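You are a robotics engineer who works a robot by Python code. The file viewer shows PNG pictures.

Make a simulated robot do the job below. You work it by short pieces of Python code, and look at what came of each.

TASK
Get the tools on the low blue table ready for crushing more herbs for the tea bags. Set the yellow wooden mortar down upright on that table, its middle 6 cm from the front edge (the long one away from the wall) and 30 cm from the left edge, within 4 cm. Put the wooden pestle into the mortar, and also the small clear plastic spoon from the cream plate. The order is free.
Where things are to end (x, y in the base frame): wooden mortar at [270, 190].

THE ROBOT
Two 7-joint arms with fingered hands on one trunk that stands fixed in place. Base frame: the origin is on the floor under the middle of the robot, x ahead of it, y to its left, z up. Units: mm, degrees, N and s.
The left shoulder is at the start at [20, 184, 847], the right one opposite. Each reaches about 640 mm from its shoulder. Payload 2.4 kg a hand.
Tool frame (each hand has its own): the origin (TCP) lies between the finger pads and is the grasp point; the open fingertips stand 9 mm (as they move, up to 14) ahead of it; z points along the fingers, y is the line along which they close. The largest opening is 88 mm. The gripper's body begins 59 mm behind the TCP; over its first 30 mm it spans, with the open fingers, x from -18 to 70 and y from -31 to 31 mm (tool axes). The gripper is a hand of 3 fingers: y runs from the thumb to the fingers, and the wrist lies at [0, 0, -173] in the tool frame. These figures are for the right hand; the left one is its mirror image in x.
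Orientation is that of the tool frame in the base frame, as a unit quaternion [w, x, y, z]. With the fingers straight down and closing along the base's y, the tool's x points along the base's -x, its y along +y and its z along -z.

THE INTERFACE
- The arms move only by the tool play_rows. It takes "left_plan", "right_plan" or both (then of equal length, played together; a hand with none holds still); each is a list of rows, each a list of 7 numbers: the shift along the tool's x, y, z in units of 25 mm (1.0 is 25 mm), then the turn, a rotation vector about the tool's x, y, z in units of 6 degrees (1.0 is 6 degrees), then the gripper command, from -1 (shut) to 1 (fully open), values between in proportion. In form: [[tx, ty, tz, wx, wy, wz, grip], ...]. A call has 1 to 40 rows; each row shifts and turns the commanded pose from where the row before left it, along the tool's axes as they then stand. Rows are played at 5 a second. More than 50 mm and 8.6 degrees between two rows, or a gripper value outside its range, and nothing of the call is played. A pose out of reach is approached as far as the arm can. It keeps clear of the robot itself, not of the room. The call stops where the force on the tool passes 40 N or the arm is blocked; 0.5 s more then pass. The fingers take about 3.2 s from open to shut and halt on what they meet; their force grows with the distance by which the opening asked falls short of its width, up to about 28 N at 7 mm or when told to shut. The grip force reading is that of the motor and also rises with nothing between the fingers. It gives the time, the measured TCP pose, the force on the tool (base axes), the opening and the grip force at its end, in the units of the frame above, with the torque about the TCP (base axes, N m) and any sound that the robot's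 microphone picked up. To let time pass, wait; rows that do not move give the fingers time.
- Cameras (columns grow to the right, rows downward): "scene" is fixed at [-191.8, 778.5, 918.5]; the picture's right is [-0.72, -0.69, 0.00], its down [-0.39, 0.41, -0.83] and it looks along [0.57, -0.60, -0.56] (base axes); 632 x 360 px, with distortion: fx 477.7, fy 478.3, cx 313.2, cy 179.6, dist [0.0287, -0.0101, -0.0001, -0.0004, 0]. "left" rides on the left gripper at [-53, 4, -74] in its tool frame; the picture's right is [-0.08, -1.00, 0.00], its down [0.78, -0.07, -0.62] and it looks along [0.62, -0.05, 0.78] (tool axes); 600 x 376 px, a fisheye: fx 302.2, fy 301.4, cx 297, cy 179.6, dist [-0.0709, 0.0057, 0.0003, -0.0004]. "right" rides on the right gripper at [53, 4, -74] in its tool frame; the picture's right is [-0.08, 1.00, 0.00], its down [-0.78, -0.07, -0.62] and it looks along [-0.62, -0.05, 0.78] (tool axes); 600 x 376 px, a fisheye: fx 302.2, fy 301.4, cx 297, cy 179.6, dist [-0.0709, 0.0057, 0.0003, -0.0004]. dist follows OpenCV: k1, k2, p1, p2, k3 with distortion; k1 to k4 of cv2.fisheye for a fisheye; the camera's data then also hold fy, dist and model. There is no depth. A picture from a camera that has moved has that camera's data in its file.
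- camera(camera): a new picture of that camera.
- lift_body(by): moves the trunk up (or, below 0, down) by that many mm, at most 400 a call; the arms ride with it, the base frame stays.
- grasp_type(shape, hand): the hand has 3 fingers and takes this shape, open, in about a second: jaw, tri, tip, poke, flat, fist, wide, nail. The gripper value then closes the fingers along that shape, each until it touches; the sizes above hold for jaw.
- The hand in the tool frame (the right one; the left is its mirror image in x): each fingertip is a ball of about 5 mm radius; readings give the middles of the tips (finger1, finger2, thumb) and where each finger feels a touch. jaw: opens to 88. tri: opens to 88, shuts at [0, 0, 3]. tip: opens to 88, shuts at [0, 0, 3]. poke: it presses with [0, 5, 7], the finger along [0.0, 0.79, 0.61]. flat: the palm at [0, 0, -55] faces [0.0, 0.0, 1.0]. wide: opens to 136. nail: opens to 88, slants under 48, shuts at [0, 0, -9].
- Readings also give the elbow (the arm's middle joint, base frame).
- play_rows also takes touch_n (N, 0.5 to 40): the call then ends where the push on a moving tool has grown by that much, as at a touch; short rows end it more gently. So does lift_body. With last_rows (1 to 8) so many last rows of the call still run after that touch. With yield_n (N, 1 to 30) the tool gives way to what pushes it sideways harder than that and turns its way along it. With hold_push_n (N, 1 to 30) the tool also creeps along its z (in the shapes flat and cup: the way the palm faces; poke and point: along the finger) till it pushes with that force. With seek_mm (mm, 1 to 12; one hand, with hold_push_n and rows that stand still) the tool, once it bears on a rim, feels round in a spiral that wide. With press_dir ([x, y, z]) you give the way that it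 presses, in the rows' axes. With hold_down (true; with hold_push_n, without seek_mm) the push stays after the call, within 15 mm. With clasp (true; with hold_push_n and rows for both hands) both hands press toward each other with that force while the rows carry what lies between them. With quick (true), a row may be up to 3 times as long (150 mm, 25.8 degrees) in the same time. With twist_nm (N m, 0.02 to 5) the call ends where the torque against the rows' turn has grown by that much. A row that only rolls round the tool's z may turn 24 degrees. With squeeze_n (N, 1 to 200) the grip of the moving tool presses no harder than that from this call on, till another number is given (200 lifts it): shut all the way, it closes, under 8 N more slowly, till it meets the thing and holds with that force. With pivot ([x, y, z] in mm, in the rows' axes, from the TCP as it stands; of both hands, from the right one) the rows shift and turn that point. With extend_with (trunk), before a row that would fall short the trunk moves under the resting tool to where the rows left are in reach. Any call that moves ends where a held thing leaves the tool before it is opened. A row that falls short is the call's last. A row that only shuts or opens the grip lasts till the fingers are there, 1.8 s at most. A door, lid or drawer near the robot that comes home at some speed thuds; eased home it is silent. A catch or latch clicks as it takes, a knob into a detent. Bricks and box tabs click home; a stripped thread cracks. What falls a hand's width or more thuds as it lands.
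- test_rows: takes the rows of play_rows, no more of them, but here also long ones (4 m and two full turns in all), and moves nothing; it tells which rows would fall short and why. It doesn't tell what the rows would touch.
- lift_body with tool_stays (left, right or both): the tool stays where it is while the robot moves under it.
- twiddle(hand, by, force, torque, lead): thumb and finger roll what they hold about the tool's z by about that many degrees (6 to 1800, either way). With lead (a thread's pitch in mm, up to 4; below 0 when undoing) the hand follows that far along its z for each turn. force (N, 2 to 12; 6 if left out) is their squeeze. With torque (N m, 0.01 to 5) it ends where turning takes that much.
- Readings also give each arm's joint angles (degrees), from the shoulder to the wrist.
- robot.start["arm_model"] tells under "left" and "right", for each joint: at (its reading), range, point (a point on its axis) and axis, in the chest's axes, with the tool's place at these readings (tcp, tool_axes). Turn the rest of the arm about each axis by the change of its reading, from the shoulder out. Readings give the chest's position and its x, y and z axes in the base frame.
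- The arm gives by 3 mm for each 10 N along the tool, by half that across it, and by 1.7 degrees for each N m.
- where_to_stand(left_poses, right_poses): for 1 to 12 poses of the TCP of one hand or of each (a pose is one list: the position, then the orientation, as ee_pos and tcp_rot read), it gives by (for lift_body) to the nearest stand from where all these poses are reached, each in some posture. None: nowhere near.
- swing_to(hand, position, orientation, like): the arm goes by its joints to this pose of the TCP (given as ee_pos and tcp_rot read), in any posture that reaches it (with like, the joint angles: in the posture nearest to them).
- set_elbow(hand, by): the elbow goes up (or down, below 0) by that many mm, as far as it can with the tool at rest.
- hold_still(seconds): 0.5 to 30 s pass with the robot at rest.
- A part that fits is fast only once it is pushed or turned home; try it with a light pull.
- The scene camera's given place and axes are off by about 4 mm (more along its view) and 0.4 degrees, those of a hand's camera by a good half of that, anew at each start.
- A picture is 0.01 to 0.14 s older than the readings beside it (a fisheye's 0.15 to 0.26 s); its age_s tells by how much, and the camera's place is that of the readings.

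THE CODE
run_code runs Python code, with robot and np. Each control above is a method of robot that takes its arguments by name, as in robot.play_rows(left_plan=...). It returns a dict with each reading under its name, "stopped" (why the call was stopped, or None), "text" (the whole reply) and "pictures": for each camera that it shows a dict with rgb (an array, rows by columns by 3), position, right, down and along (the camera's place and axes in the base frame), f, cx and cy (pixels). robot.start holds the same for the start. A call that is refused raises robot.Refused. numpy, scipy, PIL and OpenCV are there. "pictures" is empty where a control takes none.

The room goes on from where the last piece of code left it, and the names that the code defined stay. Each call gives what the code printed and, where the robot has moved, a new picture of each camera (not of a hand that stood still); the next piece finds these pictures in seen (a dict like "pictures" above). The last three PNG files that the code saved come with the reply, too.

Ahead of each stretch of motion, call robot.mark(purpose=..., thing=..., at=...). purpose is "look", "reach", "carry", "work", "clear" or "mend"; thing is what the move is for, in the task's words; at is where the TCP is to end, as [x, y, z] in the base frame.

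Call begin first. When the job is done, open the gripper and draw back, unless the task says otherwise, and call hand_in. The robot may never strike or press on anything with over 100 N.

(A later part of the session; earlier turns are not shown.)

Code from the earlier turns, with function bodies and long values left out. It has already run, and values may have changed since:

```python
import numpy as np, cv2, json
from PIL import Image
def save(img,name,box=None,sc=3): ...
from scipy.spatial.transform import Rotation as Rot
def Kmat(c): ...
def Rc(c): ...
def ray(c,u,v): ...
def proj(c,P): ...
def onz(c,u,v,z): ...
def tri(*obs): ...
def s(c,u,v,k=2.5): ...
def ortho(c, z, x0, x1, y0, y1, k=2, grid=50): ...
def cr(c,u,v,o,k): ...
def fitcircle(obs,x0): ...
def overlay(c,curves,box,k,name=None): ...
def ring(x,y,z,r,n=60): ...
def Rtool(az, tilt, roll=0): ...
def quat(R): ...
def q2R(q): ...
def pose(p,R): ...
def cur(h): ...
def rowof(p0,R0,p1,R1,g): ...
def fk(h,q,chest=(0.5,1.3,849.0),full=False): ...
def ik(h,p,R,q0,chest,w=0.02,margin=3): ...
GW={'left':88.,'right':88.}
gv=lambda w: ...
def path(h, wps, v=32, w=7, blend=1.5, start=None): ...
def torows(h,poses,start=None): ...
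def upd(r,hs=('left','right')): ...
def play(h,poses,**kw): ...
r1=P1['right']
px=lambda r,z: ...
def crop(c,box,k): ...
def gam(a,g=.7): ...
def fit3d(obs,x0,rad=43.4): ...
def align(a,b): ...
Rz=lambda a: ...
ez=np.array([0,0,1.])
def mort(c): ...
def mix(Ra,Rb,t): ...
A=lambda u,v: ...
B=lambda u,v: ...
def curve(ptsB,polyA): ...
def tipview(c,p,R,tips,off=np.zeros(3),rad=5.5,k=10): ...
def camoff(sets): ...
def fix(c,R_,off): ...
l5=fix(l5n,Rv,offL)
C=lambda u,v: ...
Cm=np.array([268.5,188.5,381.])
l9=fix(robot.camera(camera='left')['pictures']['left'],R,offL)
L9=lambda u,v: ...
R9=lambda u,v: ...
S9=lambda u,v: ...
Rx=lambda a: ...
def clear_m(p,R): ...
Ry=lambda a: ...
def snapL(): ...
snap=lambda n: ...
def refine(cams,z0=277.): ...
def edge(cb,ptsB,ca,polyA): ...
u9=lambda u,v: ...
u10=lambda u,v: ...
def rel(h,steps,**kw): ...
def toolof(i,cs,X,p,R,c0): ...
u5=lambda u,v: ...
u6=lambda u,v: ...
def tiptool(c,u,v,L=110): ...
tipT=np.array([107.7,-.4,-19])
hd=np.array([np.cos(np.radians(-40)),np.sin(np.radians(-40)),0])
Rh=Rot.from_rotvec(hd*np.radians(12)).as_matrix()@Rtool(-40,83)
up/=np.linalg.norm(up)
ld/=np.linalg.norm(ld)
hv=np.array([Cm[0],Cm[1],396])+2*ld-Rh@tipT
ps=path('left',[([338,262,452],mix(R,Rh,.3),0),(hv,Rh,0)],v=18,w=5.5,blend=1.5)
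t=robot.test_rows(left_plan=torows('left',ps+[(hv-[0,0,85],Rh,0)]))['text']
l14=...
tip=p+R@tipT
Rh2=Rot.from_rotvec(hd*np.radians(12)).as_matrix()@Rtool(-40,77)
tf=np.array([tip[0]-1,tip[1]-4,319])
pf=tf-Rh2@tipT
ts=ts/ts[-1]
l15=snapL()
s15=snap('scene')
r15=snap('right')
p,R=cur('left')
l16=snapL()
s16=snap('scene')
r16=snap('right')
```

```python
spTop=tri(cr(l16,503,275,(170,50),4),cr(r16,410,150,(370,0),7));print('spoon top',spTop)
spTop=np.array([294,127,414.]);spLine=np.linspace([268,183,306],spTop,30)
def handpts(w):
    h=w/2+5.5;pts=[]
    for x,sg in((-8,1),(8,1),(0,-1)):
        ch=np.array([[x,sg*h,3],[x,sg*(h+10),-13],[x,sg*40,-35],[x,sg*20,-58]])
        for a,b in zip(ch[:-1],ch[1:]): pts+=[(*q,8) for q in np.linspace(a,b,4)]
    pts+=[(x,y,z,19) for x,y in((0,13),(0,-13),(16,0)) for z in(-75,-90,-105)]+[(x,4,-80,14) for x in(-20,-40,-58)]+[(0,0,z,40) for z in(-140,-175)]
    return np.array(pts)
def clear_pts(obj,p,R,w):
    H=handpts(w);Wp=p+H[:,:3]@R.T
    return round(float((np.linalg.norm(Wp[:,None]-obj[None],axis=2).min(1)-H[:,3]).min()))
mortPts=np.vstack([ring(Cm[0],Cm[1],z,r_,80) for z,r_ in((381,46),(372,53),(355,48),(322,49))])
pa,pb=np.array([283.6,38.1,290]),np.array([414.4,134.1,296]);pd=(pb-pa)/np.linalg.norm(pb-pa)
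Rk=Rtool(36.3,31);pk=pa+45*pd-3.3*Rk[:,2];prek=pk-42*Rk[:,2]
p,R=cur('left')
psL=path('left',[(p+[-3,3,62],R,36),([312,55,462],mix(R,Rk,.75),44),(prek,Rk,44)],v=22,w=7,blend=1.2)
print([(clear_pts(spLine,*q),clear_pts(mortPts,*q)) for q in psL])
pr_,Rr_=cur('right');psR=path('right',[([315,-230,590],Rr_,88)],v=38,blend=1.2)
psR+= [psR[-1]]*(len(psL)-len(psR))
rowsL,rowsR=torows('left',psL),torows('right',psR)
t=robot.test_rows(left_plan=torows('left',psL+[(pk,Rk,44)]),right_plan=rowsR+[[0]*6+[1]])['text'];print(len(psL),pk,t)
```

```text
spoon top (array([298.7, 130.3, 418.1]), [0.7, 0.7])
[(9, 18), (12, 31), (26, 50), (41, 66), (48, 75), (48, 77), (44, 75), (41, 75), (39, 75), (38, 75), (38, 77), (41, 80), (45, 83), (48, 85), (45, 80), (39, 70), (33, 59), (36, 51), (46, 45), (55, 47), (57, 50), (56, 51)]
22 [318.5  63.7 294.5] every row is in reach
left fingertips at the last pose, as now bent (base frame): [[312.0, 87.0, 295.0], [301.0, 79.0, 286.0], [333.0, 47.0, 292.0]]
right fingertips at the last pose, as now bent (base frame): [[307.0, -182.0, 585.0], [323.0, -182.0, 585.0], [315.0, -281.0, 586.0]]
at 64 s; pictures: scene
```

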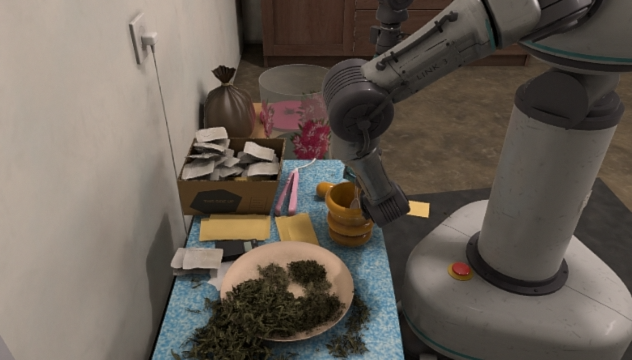

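```python
robot.mark(purpose='reach',thing='wooden pestle',at=[float(x) for x in pk])
r=upd(robot.play_rows(left_plan=rowsL,right_plan=rowsR));GW['left']=44
l17=snapL();s17=snap('scene');p17,R17=cur('left')
overlay(l17,[np.linspace(pa,pb,12)],(120,0,480,376),3.5,'a.png')
Image.fromarray(gam(crop(s17,(290,100,440,260),6))).save('b.png')
```

```text
t 69.1 stopped None
   left_ee_pos [301.0, 53.0, 329.3]
   left_tcp_rot [0.257, -0.304, 0.914, 0.082]
   left_ft_force [0.3, 0.4, -0.5]
   left_ft_torque [0.01, 0.01, 0.0]
   left_gripper_width 42.9
   left_grip_force 0.1
   left_shape jaw
   left_fingertips [[-8.6, 27.4, 3.8], [8.1, 27.3, 3.3], [-0.2, -27.5, 2.8]]
   left_joint angles [38.6, 4.0, 81.5, 63.9, 14.1, 76.6, 33.9]
   left_elbow [167.4, 173.3, 596.4]
   right_ee_pos [314.7, -230.2, 588.8]
   right_tcp_rot [0.0, 0.0, 1.0, 0.0]
   right_ft_force [-0.2, 0.3, -0.4]
   right_ft_torque [0.01, 0.01, -0.02]
   right_gripper_width 87.9
   right_grip_force 0.1
   right_shape jaw
   right_fingertips [[8.4, 49.2, 3.7], [-8.5, 49.3, 4.2], [-0.4, -49.7, 3.2]]
   right_joint angles [136.0, 33.4, 15.1, 112.5, -59.0, -41.0, -51.2]
   right_elbow [180.7, -307.1, 916.8]
   left joints allow a turn about the tool's z of [240.0, -170.0]
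   right joints allow a turn about the tool's z of [320.0, -130.0]
   trunk travel left (down, up) [-1.0, 829.0]
   chest position [1.0, -0.2, 791.4]
   stops so far 1, the hardest at 75 N
at 69 s; pictures: scene, right, left, a.png, b.png
```

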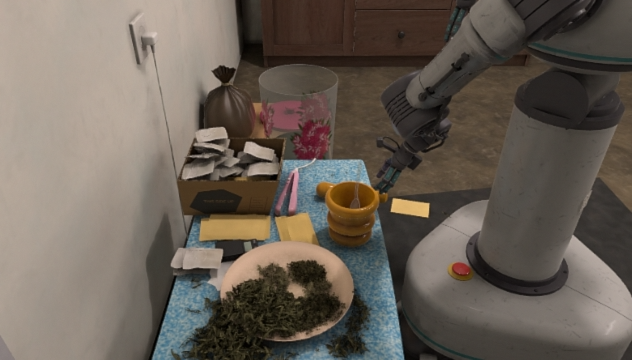

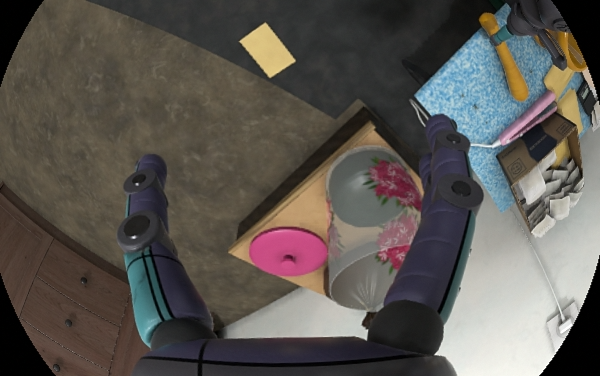

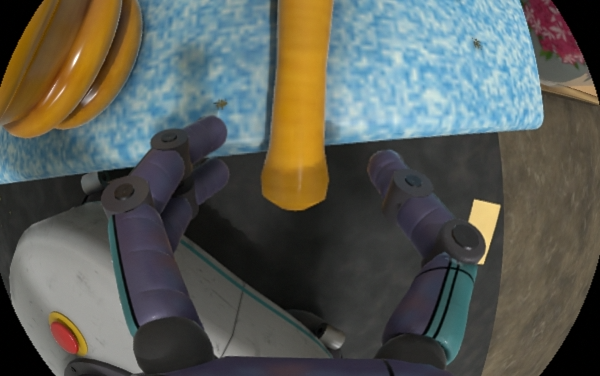

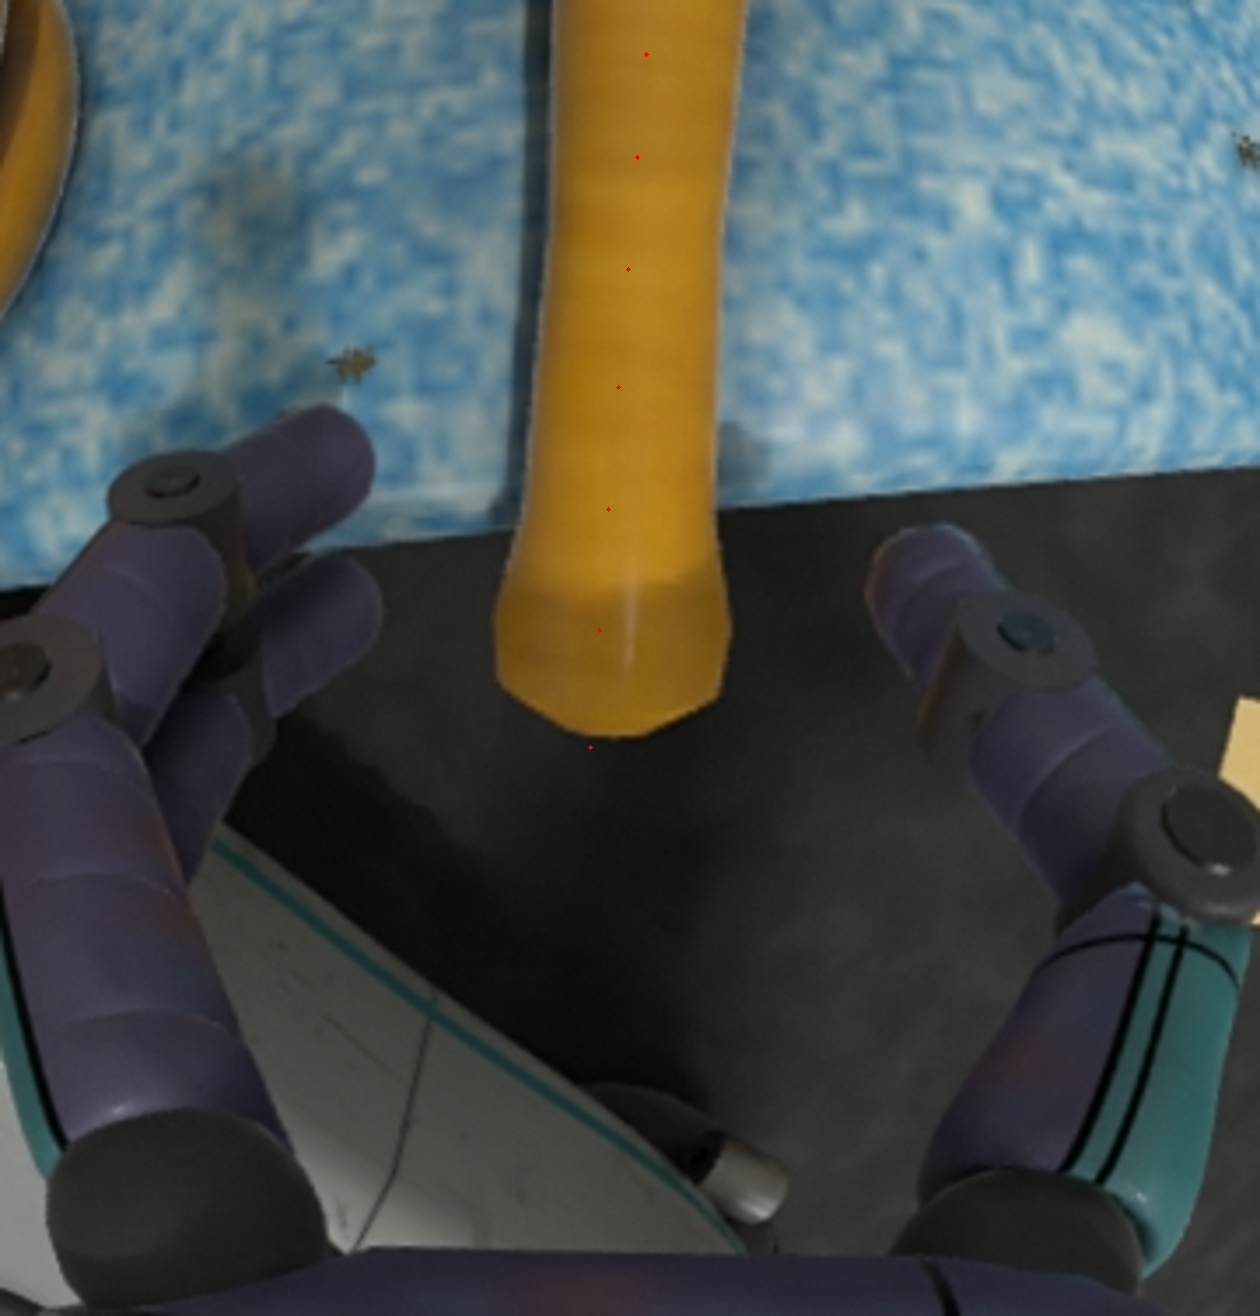

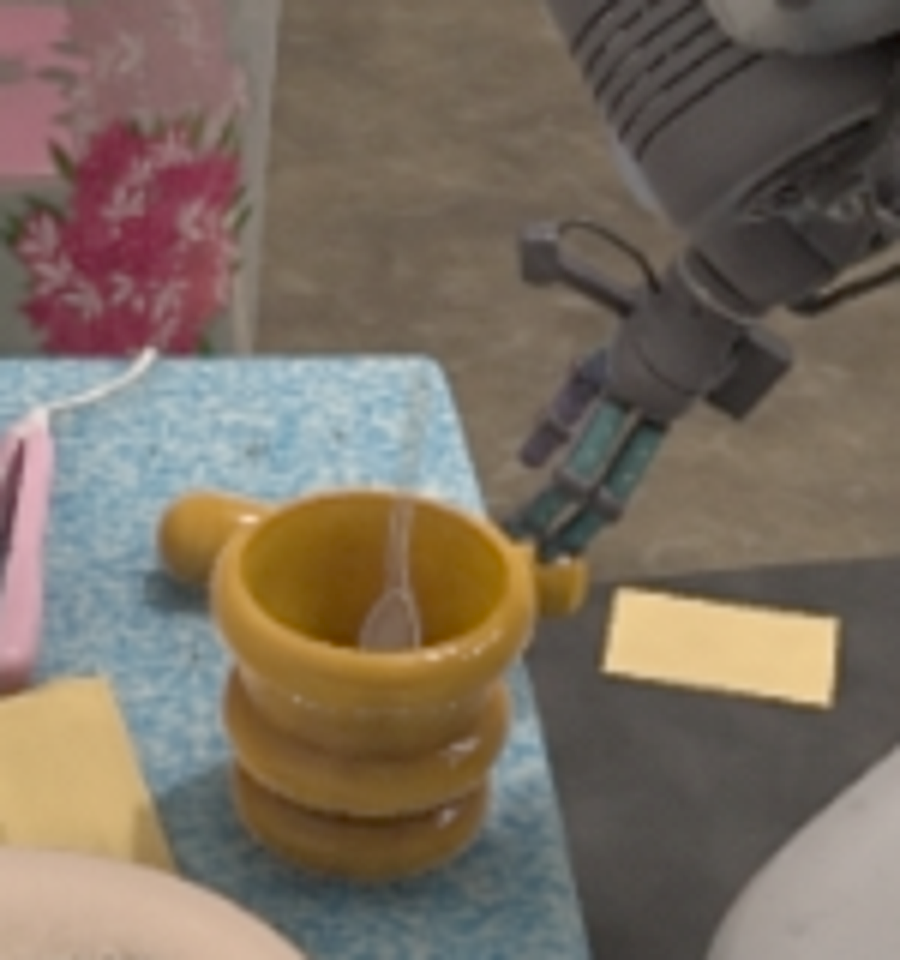

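```python
cA=onz(*cr(r1,465,25,(280,0),7),278.8);cB=onz(*cr(r1,55,722,(280,0),7),278.8);print(cA,cB,np.linalg.norm(cA-cB))
u17=lambda u,v:cr(l17,u,v,(120,0),3.5)
for z in(275,277,279,281): print(z,onz(*u17(353,363),z),np.linalg.norm(onz(*u17(353,363),z)-onz(*u17(1249,150),z)))
for a,b in(((551,60),(740,75)),((548,230),(724,245)),((534,390),(717,400))):
    (o,d1),(o,d2)=ray(*u17(*a)),ray(*u17(*b));m=(d1+d2)/np.linalg.norm(d1+d2);t=(291.5-o[2])/m[2];print(o+t*m,t*np.sin(np.arccos(d1@d2)/2))
cs2,X2=refine([l9,l14,l15,l16,l17,l5])
for c,pairs in((cs2[1],[((690,765),(688,850)),((780,773),(778,858))]),(cs2[3],[((620,495),(616,618)),((715,510),(710,628))])):
    for a,b in pairs:
        (o,d1),(o,d2)=ray(*cr(c,*a,(170,50),4)),ray(*cr(c,*b,(170,50),4));m=(d1+d2)/np.linalg.norm(d1+d2)
        o2,e1=ray(cs2[4],*u17(645,67)[1:]);_,e2=ray(cs2[4],*u17(625,395)[1:]);n=np.cross(e1,e2);print('axis',o+m*((o2-o)@n)/(m@n))
print(toolof(4,cs2,X2,p17,R17,l17)[0],p17)
```

```text
[298.6  90.1 278.8] [422.7  12.8 278.8] 146.19092902840052
275 [300.5  95.1 275. ] 153.17015819532295
277 [300.5  94.6 277. ] 151.02184951393122
279 [300.6  94.1 279. ] 148.87354083253945
281 [300.7  93.6 281. ] 146.72523215114765
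[354.3  89.8 291.5] 12.043854745532922
[335.2  75.1 291.5] 10.736049859516532
[319.2  63.1 291.5] 10.932942799080992
matches 32 [29  0  3  3  0 29] med 0.9075325727462769 0.032977645239441244 table z 285.34508143593797
[[-0.21, 0.27, -0.2, 0.17, 0.06, 0.07], [-0.0, -0.0, -0.0, 0.0, -0.0, -0.0], [0.07, -0.01, 0.01, -0.0, -0.03, -0.05], [-0.07, 0.01, -0.01, 0.0, 0.03, 0.05], [0.0, -0.0, -0.0, 0.0, 0.0, 0.0], [0.21, -0.27, 0.2, -0.1, -0.03, -0.1]]
axis [335.9  76.3 298.1]
axis [317.8  62.5 298.7]
axis [347.7  84.9 291.2]
axis [333.2  73.7 290.6]
[301.   53.  329.3] [301.   53.  329.3]
at 69 s; pictures: none, as the robot has not moved
```

```python
Rk=Rtool(37,26);pk=np.array([331,71.9,292.3])-3.3*Rk[:,2]
robot.mark(purpose='reach',thing='wooden pestle',at=[float(x) for x in pk])
ps=path('left',[(pk,Rk,36)],v=9,w=3,blend=1)
t=robot.test_rows(left_plan=torows('left',ps))['text'];print(t)
if t.startswith('every'):
    r=play('left',ps,touch_n=2.5)
    l18=snapL();p18,R18=cur('left')
    overlay(l18,[[[354.3,89.8,291.5],[335.2,75.1,291.5],[319.2,63.1,291.5]],[p18+3.3*R18[:,2]]],(120,0,480,376),3.5,'a.png')
```

```text
every row is in reach
left fingertips at the last pose, as now bent (base frame): [[320.0, 96.0, 296.0], [309.0, 88.0, 290.0], [347.0, 49.0, 293.0]]
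t 71.8 stopped None
   left_ee_pos [329.6, 69.8, 296.3]
   left_tcp_rot [0.215, -0.309, 0.924, 0.073]
   left_ft_force [0.1, 0.4, 0.5]
   left_ft_torque [0.0, 0.02, 0.0]
   left_gripper_width 36.9
   left_grip_force 0.0
   left_shape jaw
   left_fingertips [[-7.3, 23.7, 4.1], [8.1, 25.1, 4.3], [0.2, -24.2, 2.9]]
   left_joint angles [38.4, -1.4, 83.9, 40.9, 21.4, 58.4, 23.9]
   left_elbow [167.2, 155.8, 598.7]
   left joints allow a turn about the tool's z of [210.0, -170.0]
   trunk travel left (down, up) [-1.0, 829.0]
   chest position [1.0, -0.2, 791.4]
   stops so far 1, the hardest at 75 N
at 72 s; pictures: scene, left, a.png
```

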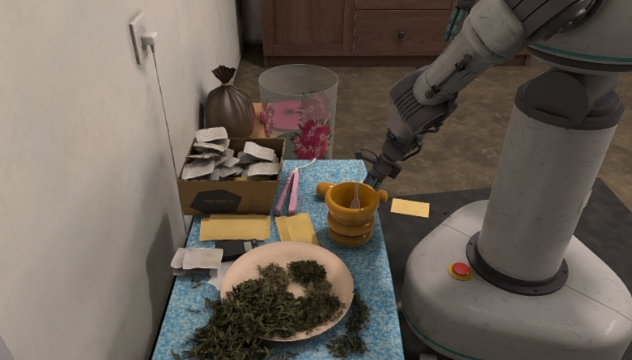

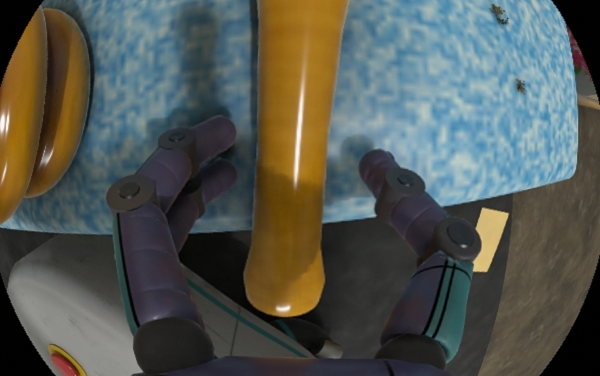

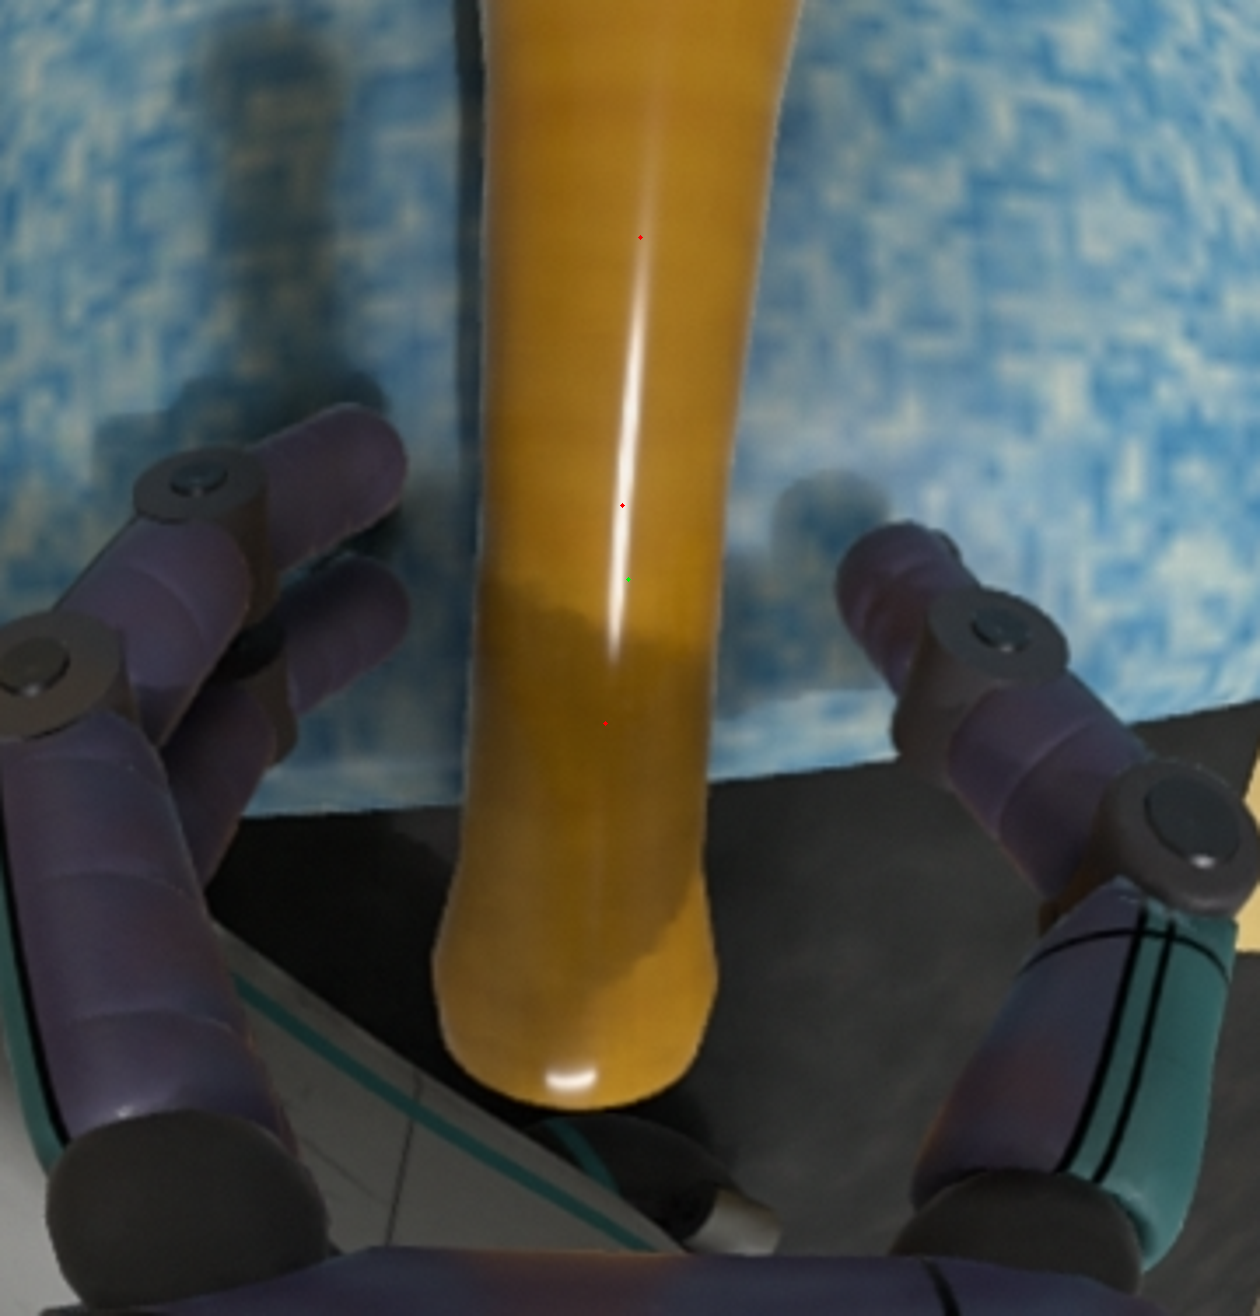

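```python
u18=lambda u,v:cr(l18,u,v,(120,0),3.5)
def rad(uf,a,b,z):
    (o,d1),(o,d2)=ray(*uf(*a)),ray(*uf(*b));m=(d1+d2)/np.linalg.norm(d1+d2);t=(z-o[2])/m[2];return o+t*m,t*np.sin(np.arccos(d1@d2)/2)
for z in(286,289,292,295): print(z,rad(u17,(548,230),(724,245),z),rad(u18,(480,495),(729,512),z),rad(u17,(495,622),(732,630),z)[1],rad(u18,(432,965),(718,978),z)[1])
dn=R18.T@np.array([0,0,-1.2])
r=rel('left',[(dn[0],1.3,dn[2],31),(0,0,0,26),(0,0,0,0),(0,0,0,0)],squeeze_n=7)
l19=snapL();Image.fromarray(crop(l19,(120,0,480,376),3.5)).save('a.png')
```

```text
286 (array([336.5,  75.7, 286. ]), np.float64(11.204330013112846)) (array([334.,  76., 286.]), np.float64(11.564275576297648)) 14.859687945162888 15.261574835966547
289 (array([335.8,  75.4, 289. ]), np.float64(10.948904474787582)) (array([334.2,  76.2, 289. ]), np.float64(11.209640791049432)) 14.520931072748686 14.793557165616692
292 (array([335.,  75., 292.]), np.float64(10.693478936462322)) (array([334.4,  76.5, 292. ]), np.float64(10.855006005801217)) 14.182174200334487 14.325539495266835
295 (array([334.3,  74.7, 295. ]), np.float64(10.438053398137058)) (array([334.5,  76.7, 295. ]), np.float64(10.500371220553003)) 13.843417327920289 13.85752182491698
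t 73.7 stopped None
   left_ee_pos [329.2, 71.6, 294.4]
   left_tcp_rot [0.215, -0.309, 0.924, 0.073]
   left_ft_force [0.5, -0.9, 0.2]
   left_mean force [0.11, 0.15, 0.69]
   left_ft_torque [-0.02, -0.02, 0.0]
   left_gripper_width 19.9
   left_grip_force 6.5
   left_shape jaw
   left_fingertips [[-7.8, 15.9, 2.3], [8.1, 14.5, 2.2], [-0.2, -13.8, 2.3]]
   left_touch [[-7.4, 12.4, 3.7], [7.3, 12.0, 3.1], [-0.3, -10.4, 3.0]]
   left_joint angles [38.3, -1.5, 83.8, 40.5, 21.4, 58.1, 23.9]
   left_elbow [166.5, 151.5, 599.8]
   left joints allow a turn about the tool's z of [210.0, -170.0]
   trunk travel left (down, up) [-1.0, 829.0]
   chest position [1.0, -0.2, 791.4]
   stops so far 1, the hardest at 75 N
at 74 s; pictures: scene, left, a.png
```

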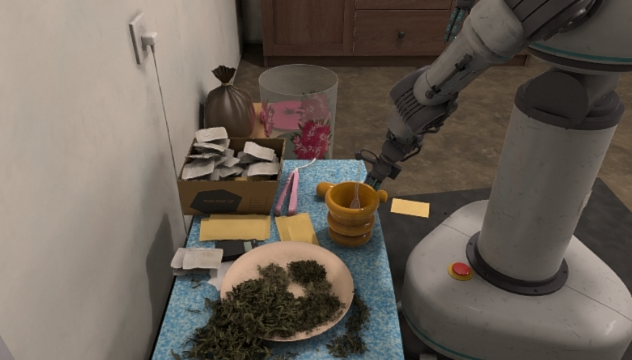

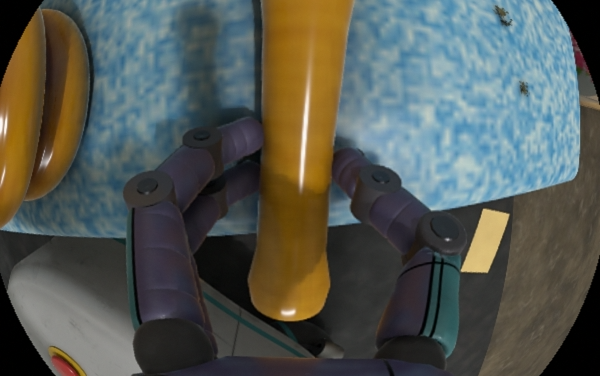

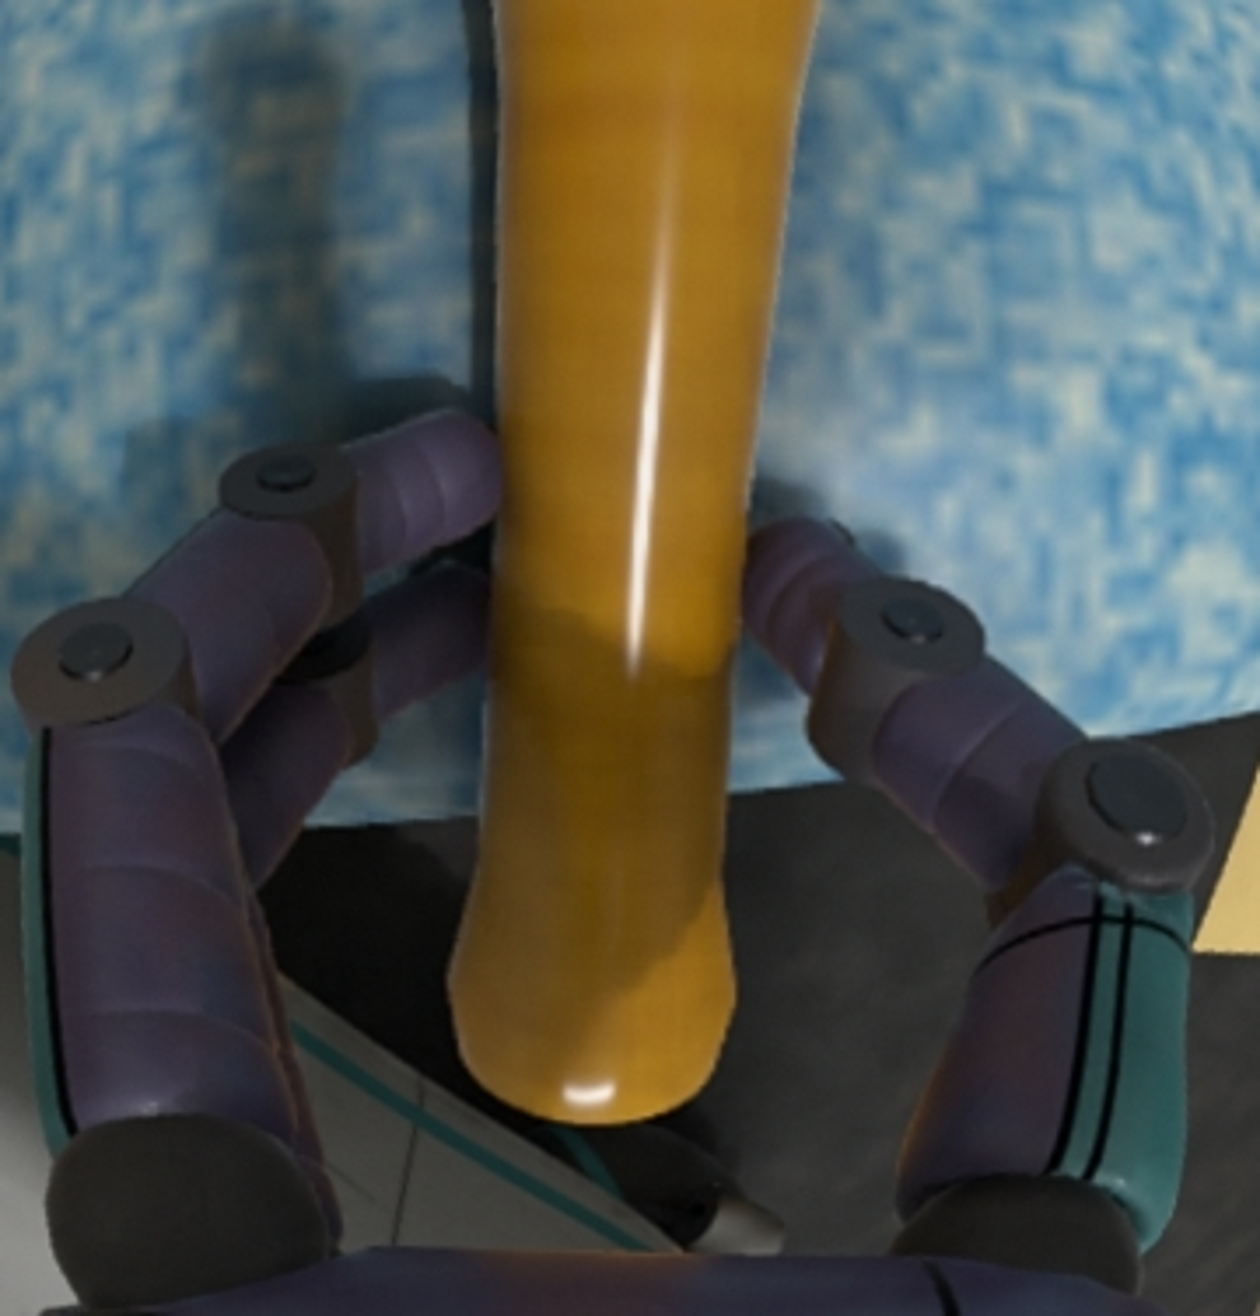

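```python
p,R=cur('left');p19,R19=p,R
robot.mark(purpose='carry',thing='wooden pestle',at=[238,175,402])
r=play('left',[(p+[.3*z,.1*z,z],R,0) for z in(0,2,6,11,15)],squeeze_n=15)
l20=snapL();Image.fromarray(np.hstack([crop(l19,(180,0,420,376),3),crop(l20,(180,0,420,376),3)])).save('a.png')
Image.fromarray(gam(crop(snap('scene'),(290,130,420,260),7))).save('b.png')
```

```text
t 75.0 stopped None
   left_ee_pos [333.2, 72.3, 310.6]
   left_tcp_rot [0.215, -0.309, 0.924, 0.073]
   left_ft_force [0.0, 0.7, -0.6]
   left_ft_torque [0.0, 0.01, 0.02]
   left_gripper_width 18.9
   left_grip_force 14.8
   left_shape jaw
   left_fingertips [[-8.0, 13.1, 3.8], [8.6, 14.1, 3.2], [0.1, -13.4, 1.9]]
   left_touch [[-6.8, 12.6, 3.7], [7.5, 10.8, 2.4], [-0.2, -9.9, 2.9]]
   left_joint angles [40.3, 2.2, 84.1, 48.8, 22.1, 62.7, 24.3]
   left_elbow [175.6, 165.9, 605.3]
   left joints allow a turn about the tool's z of [220.0, -180.0]
   trunk travel left (down, up) [-1.0, 829.0]
   chest position [1.0, -0.2, 791.4]
   stops so far 1, the hardest at 75 N
at 75 s; pictures: scene, left, a.png, b.png
```

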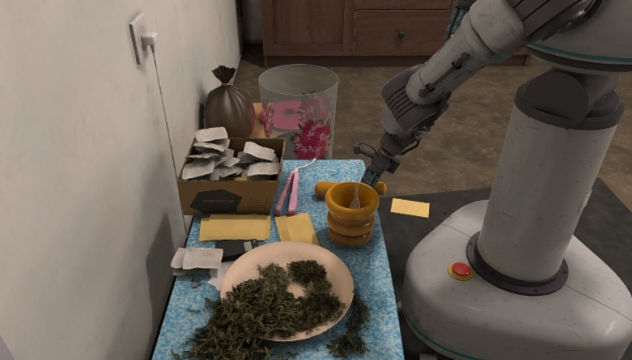

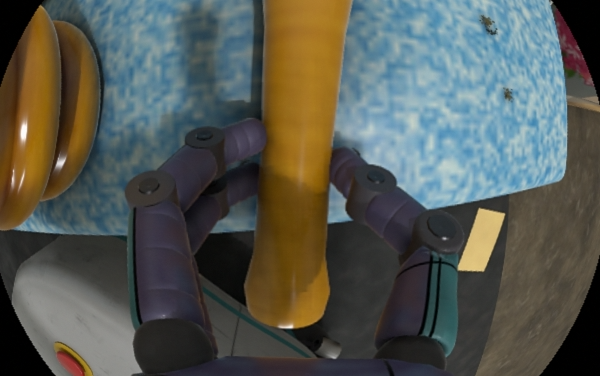

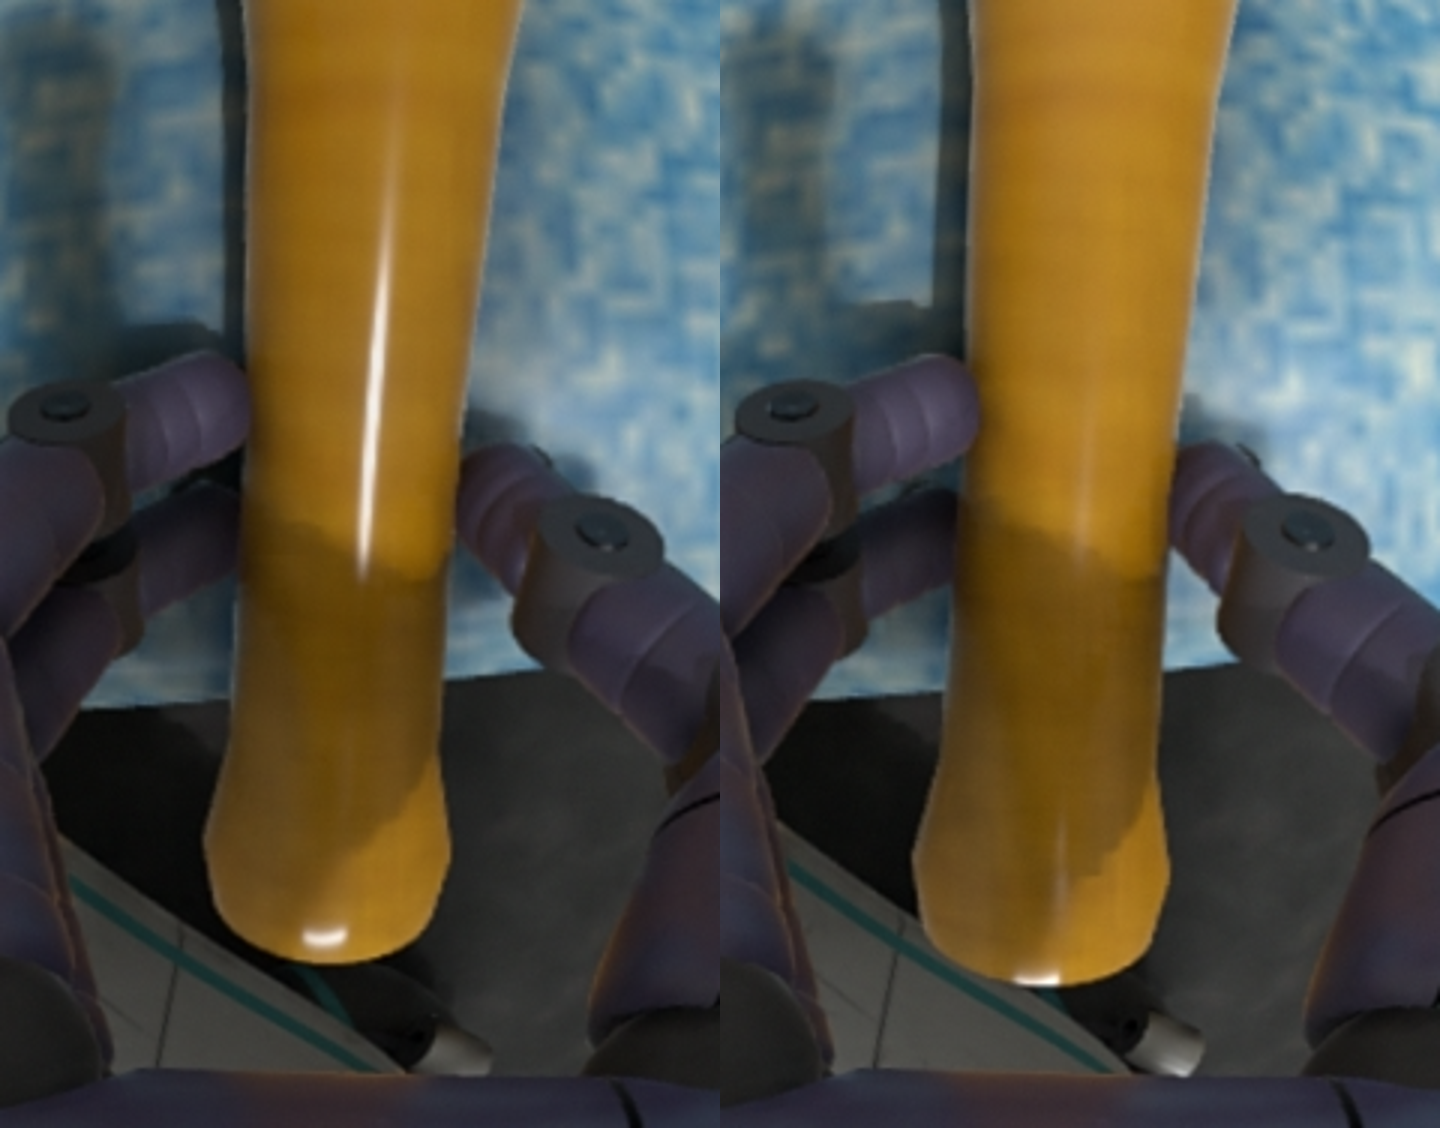

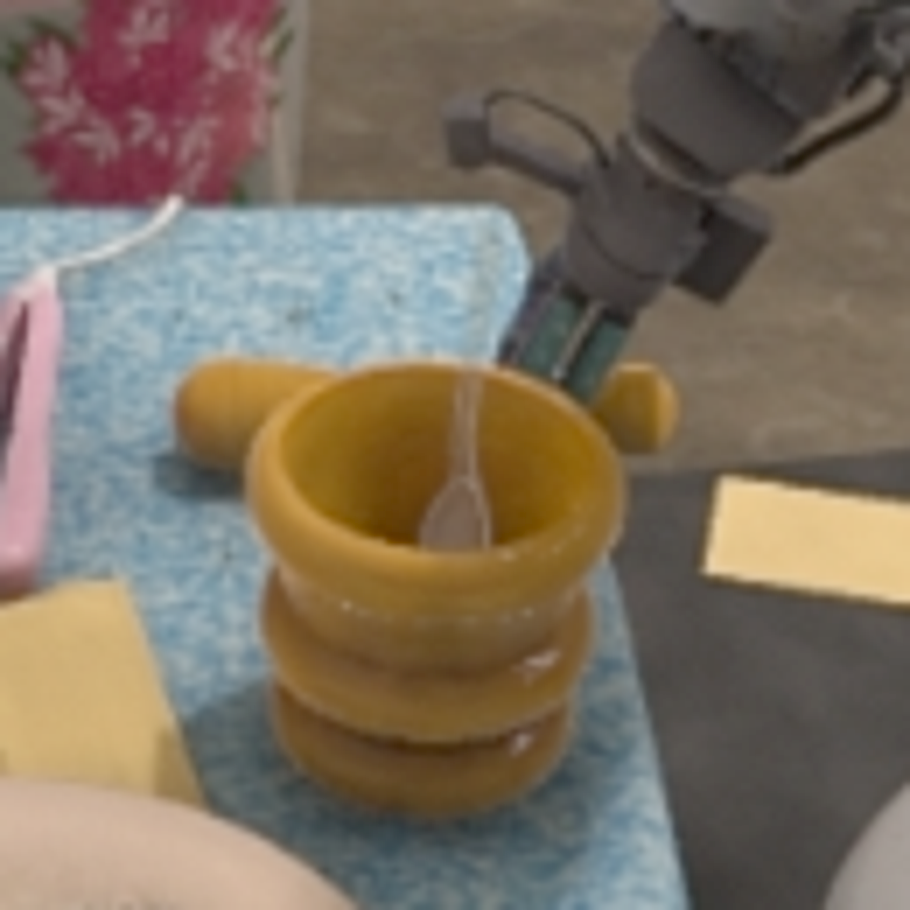

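```python
p,R=cur('left');g=p+3.3*R[:,2];ad=np.array([np.cos(np.radians(37)),np.sin(np.radians(37)),0])
Hc=g+86*(np.cos(np.radians(7))*ad-np.sin(np.radians(7))*ez);print(Hc)
ps=[]
for t in(.05,.14,.26,.39,.52,.65,.78,.9,1):
    e=np.radians(7+33*t);Rt=Rtool(37,26-17*t);ps.append((Hc-86*(np.cos(e)*ad-np.sin(e)*ez)-3.3*Rt[:,2],Rt,0))
t=robot.test_rows(left_plan=torows('left',ps))['text'];print(t)
if t.startswith('every'):
    r=play('left',ps)
    l21=snapL();s21=snap('scene');Image.fromarray(np.hstack([crop(l20,(180,0,420,376),3),crop(l21,(180,0,420,376),3)])).save('a.png')
    p,R=cur('left');overlay(s21,[[Hc],[p+3.3*R[:,2]]],(290,110,420,250),7,'b.png')
    Image.fromarray(gam(crop(snap('right'),(440,0,600,140),6))).save('c.png')
```

```text
[402.5 124.6 297.2]
every row is in reach
left fingertips at the last pose, as now bent (base frame): [[348.0, 101.0, 353.0], [336.0, 91.0, 350.0], [358.0, 74.0, 353.0]]
t 77.2 stopped None
   left_ee_pos [349.3, 83.9, 355.2]
   left_tcp_rot [0.071, -0.317, 0.946, 0.024]
   left_ft_force [-0.1, 1.4, -1.0]
   left_ft_torque [0.0, 0.03, -0.01]
   left_gripper_width 18.9
   left_grip_force 15.1
   left_shape jaw
   left_fingertips [[-8.0, 13.1, 3.8], [8.6, 14.1, 3.2], [0.1, -13.4, 1.9]]
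   left_touch [[-7.3, 11.3, 4.2], [6.8, 11.5, 1.6], [0.5, -9.6, 3.1]]
   left_joint angles [46.5, 13.2, 95.8, 61.0, 44.1, 66.9, 4.0]
   left_elbow [195.2, 215.4, 623.6]
   left joints allow a turn about the tool's z of [190.0, -190.0]
   trunk travel left (down, up) [-1.0, 829.0]
   chest position [-0.2, -0.7, 791.0]
   stops so far 1, the hardest at 75 N
at 77 s; pictures: scene, left, a.png, b.png, c.png
```

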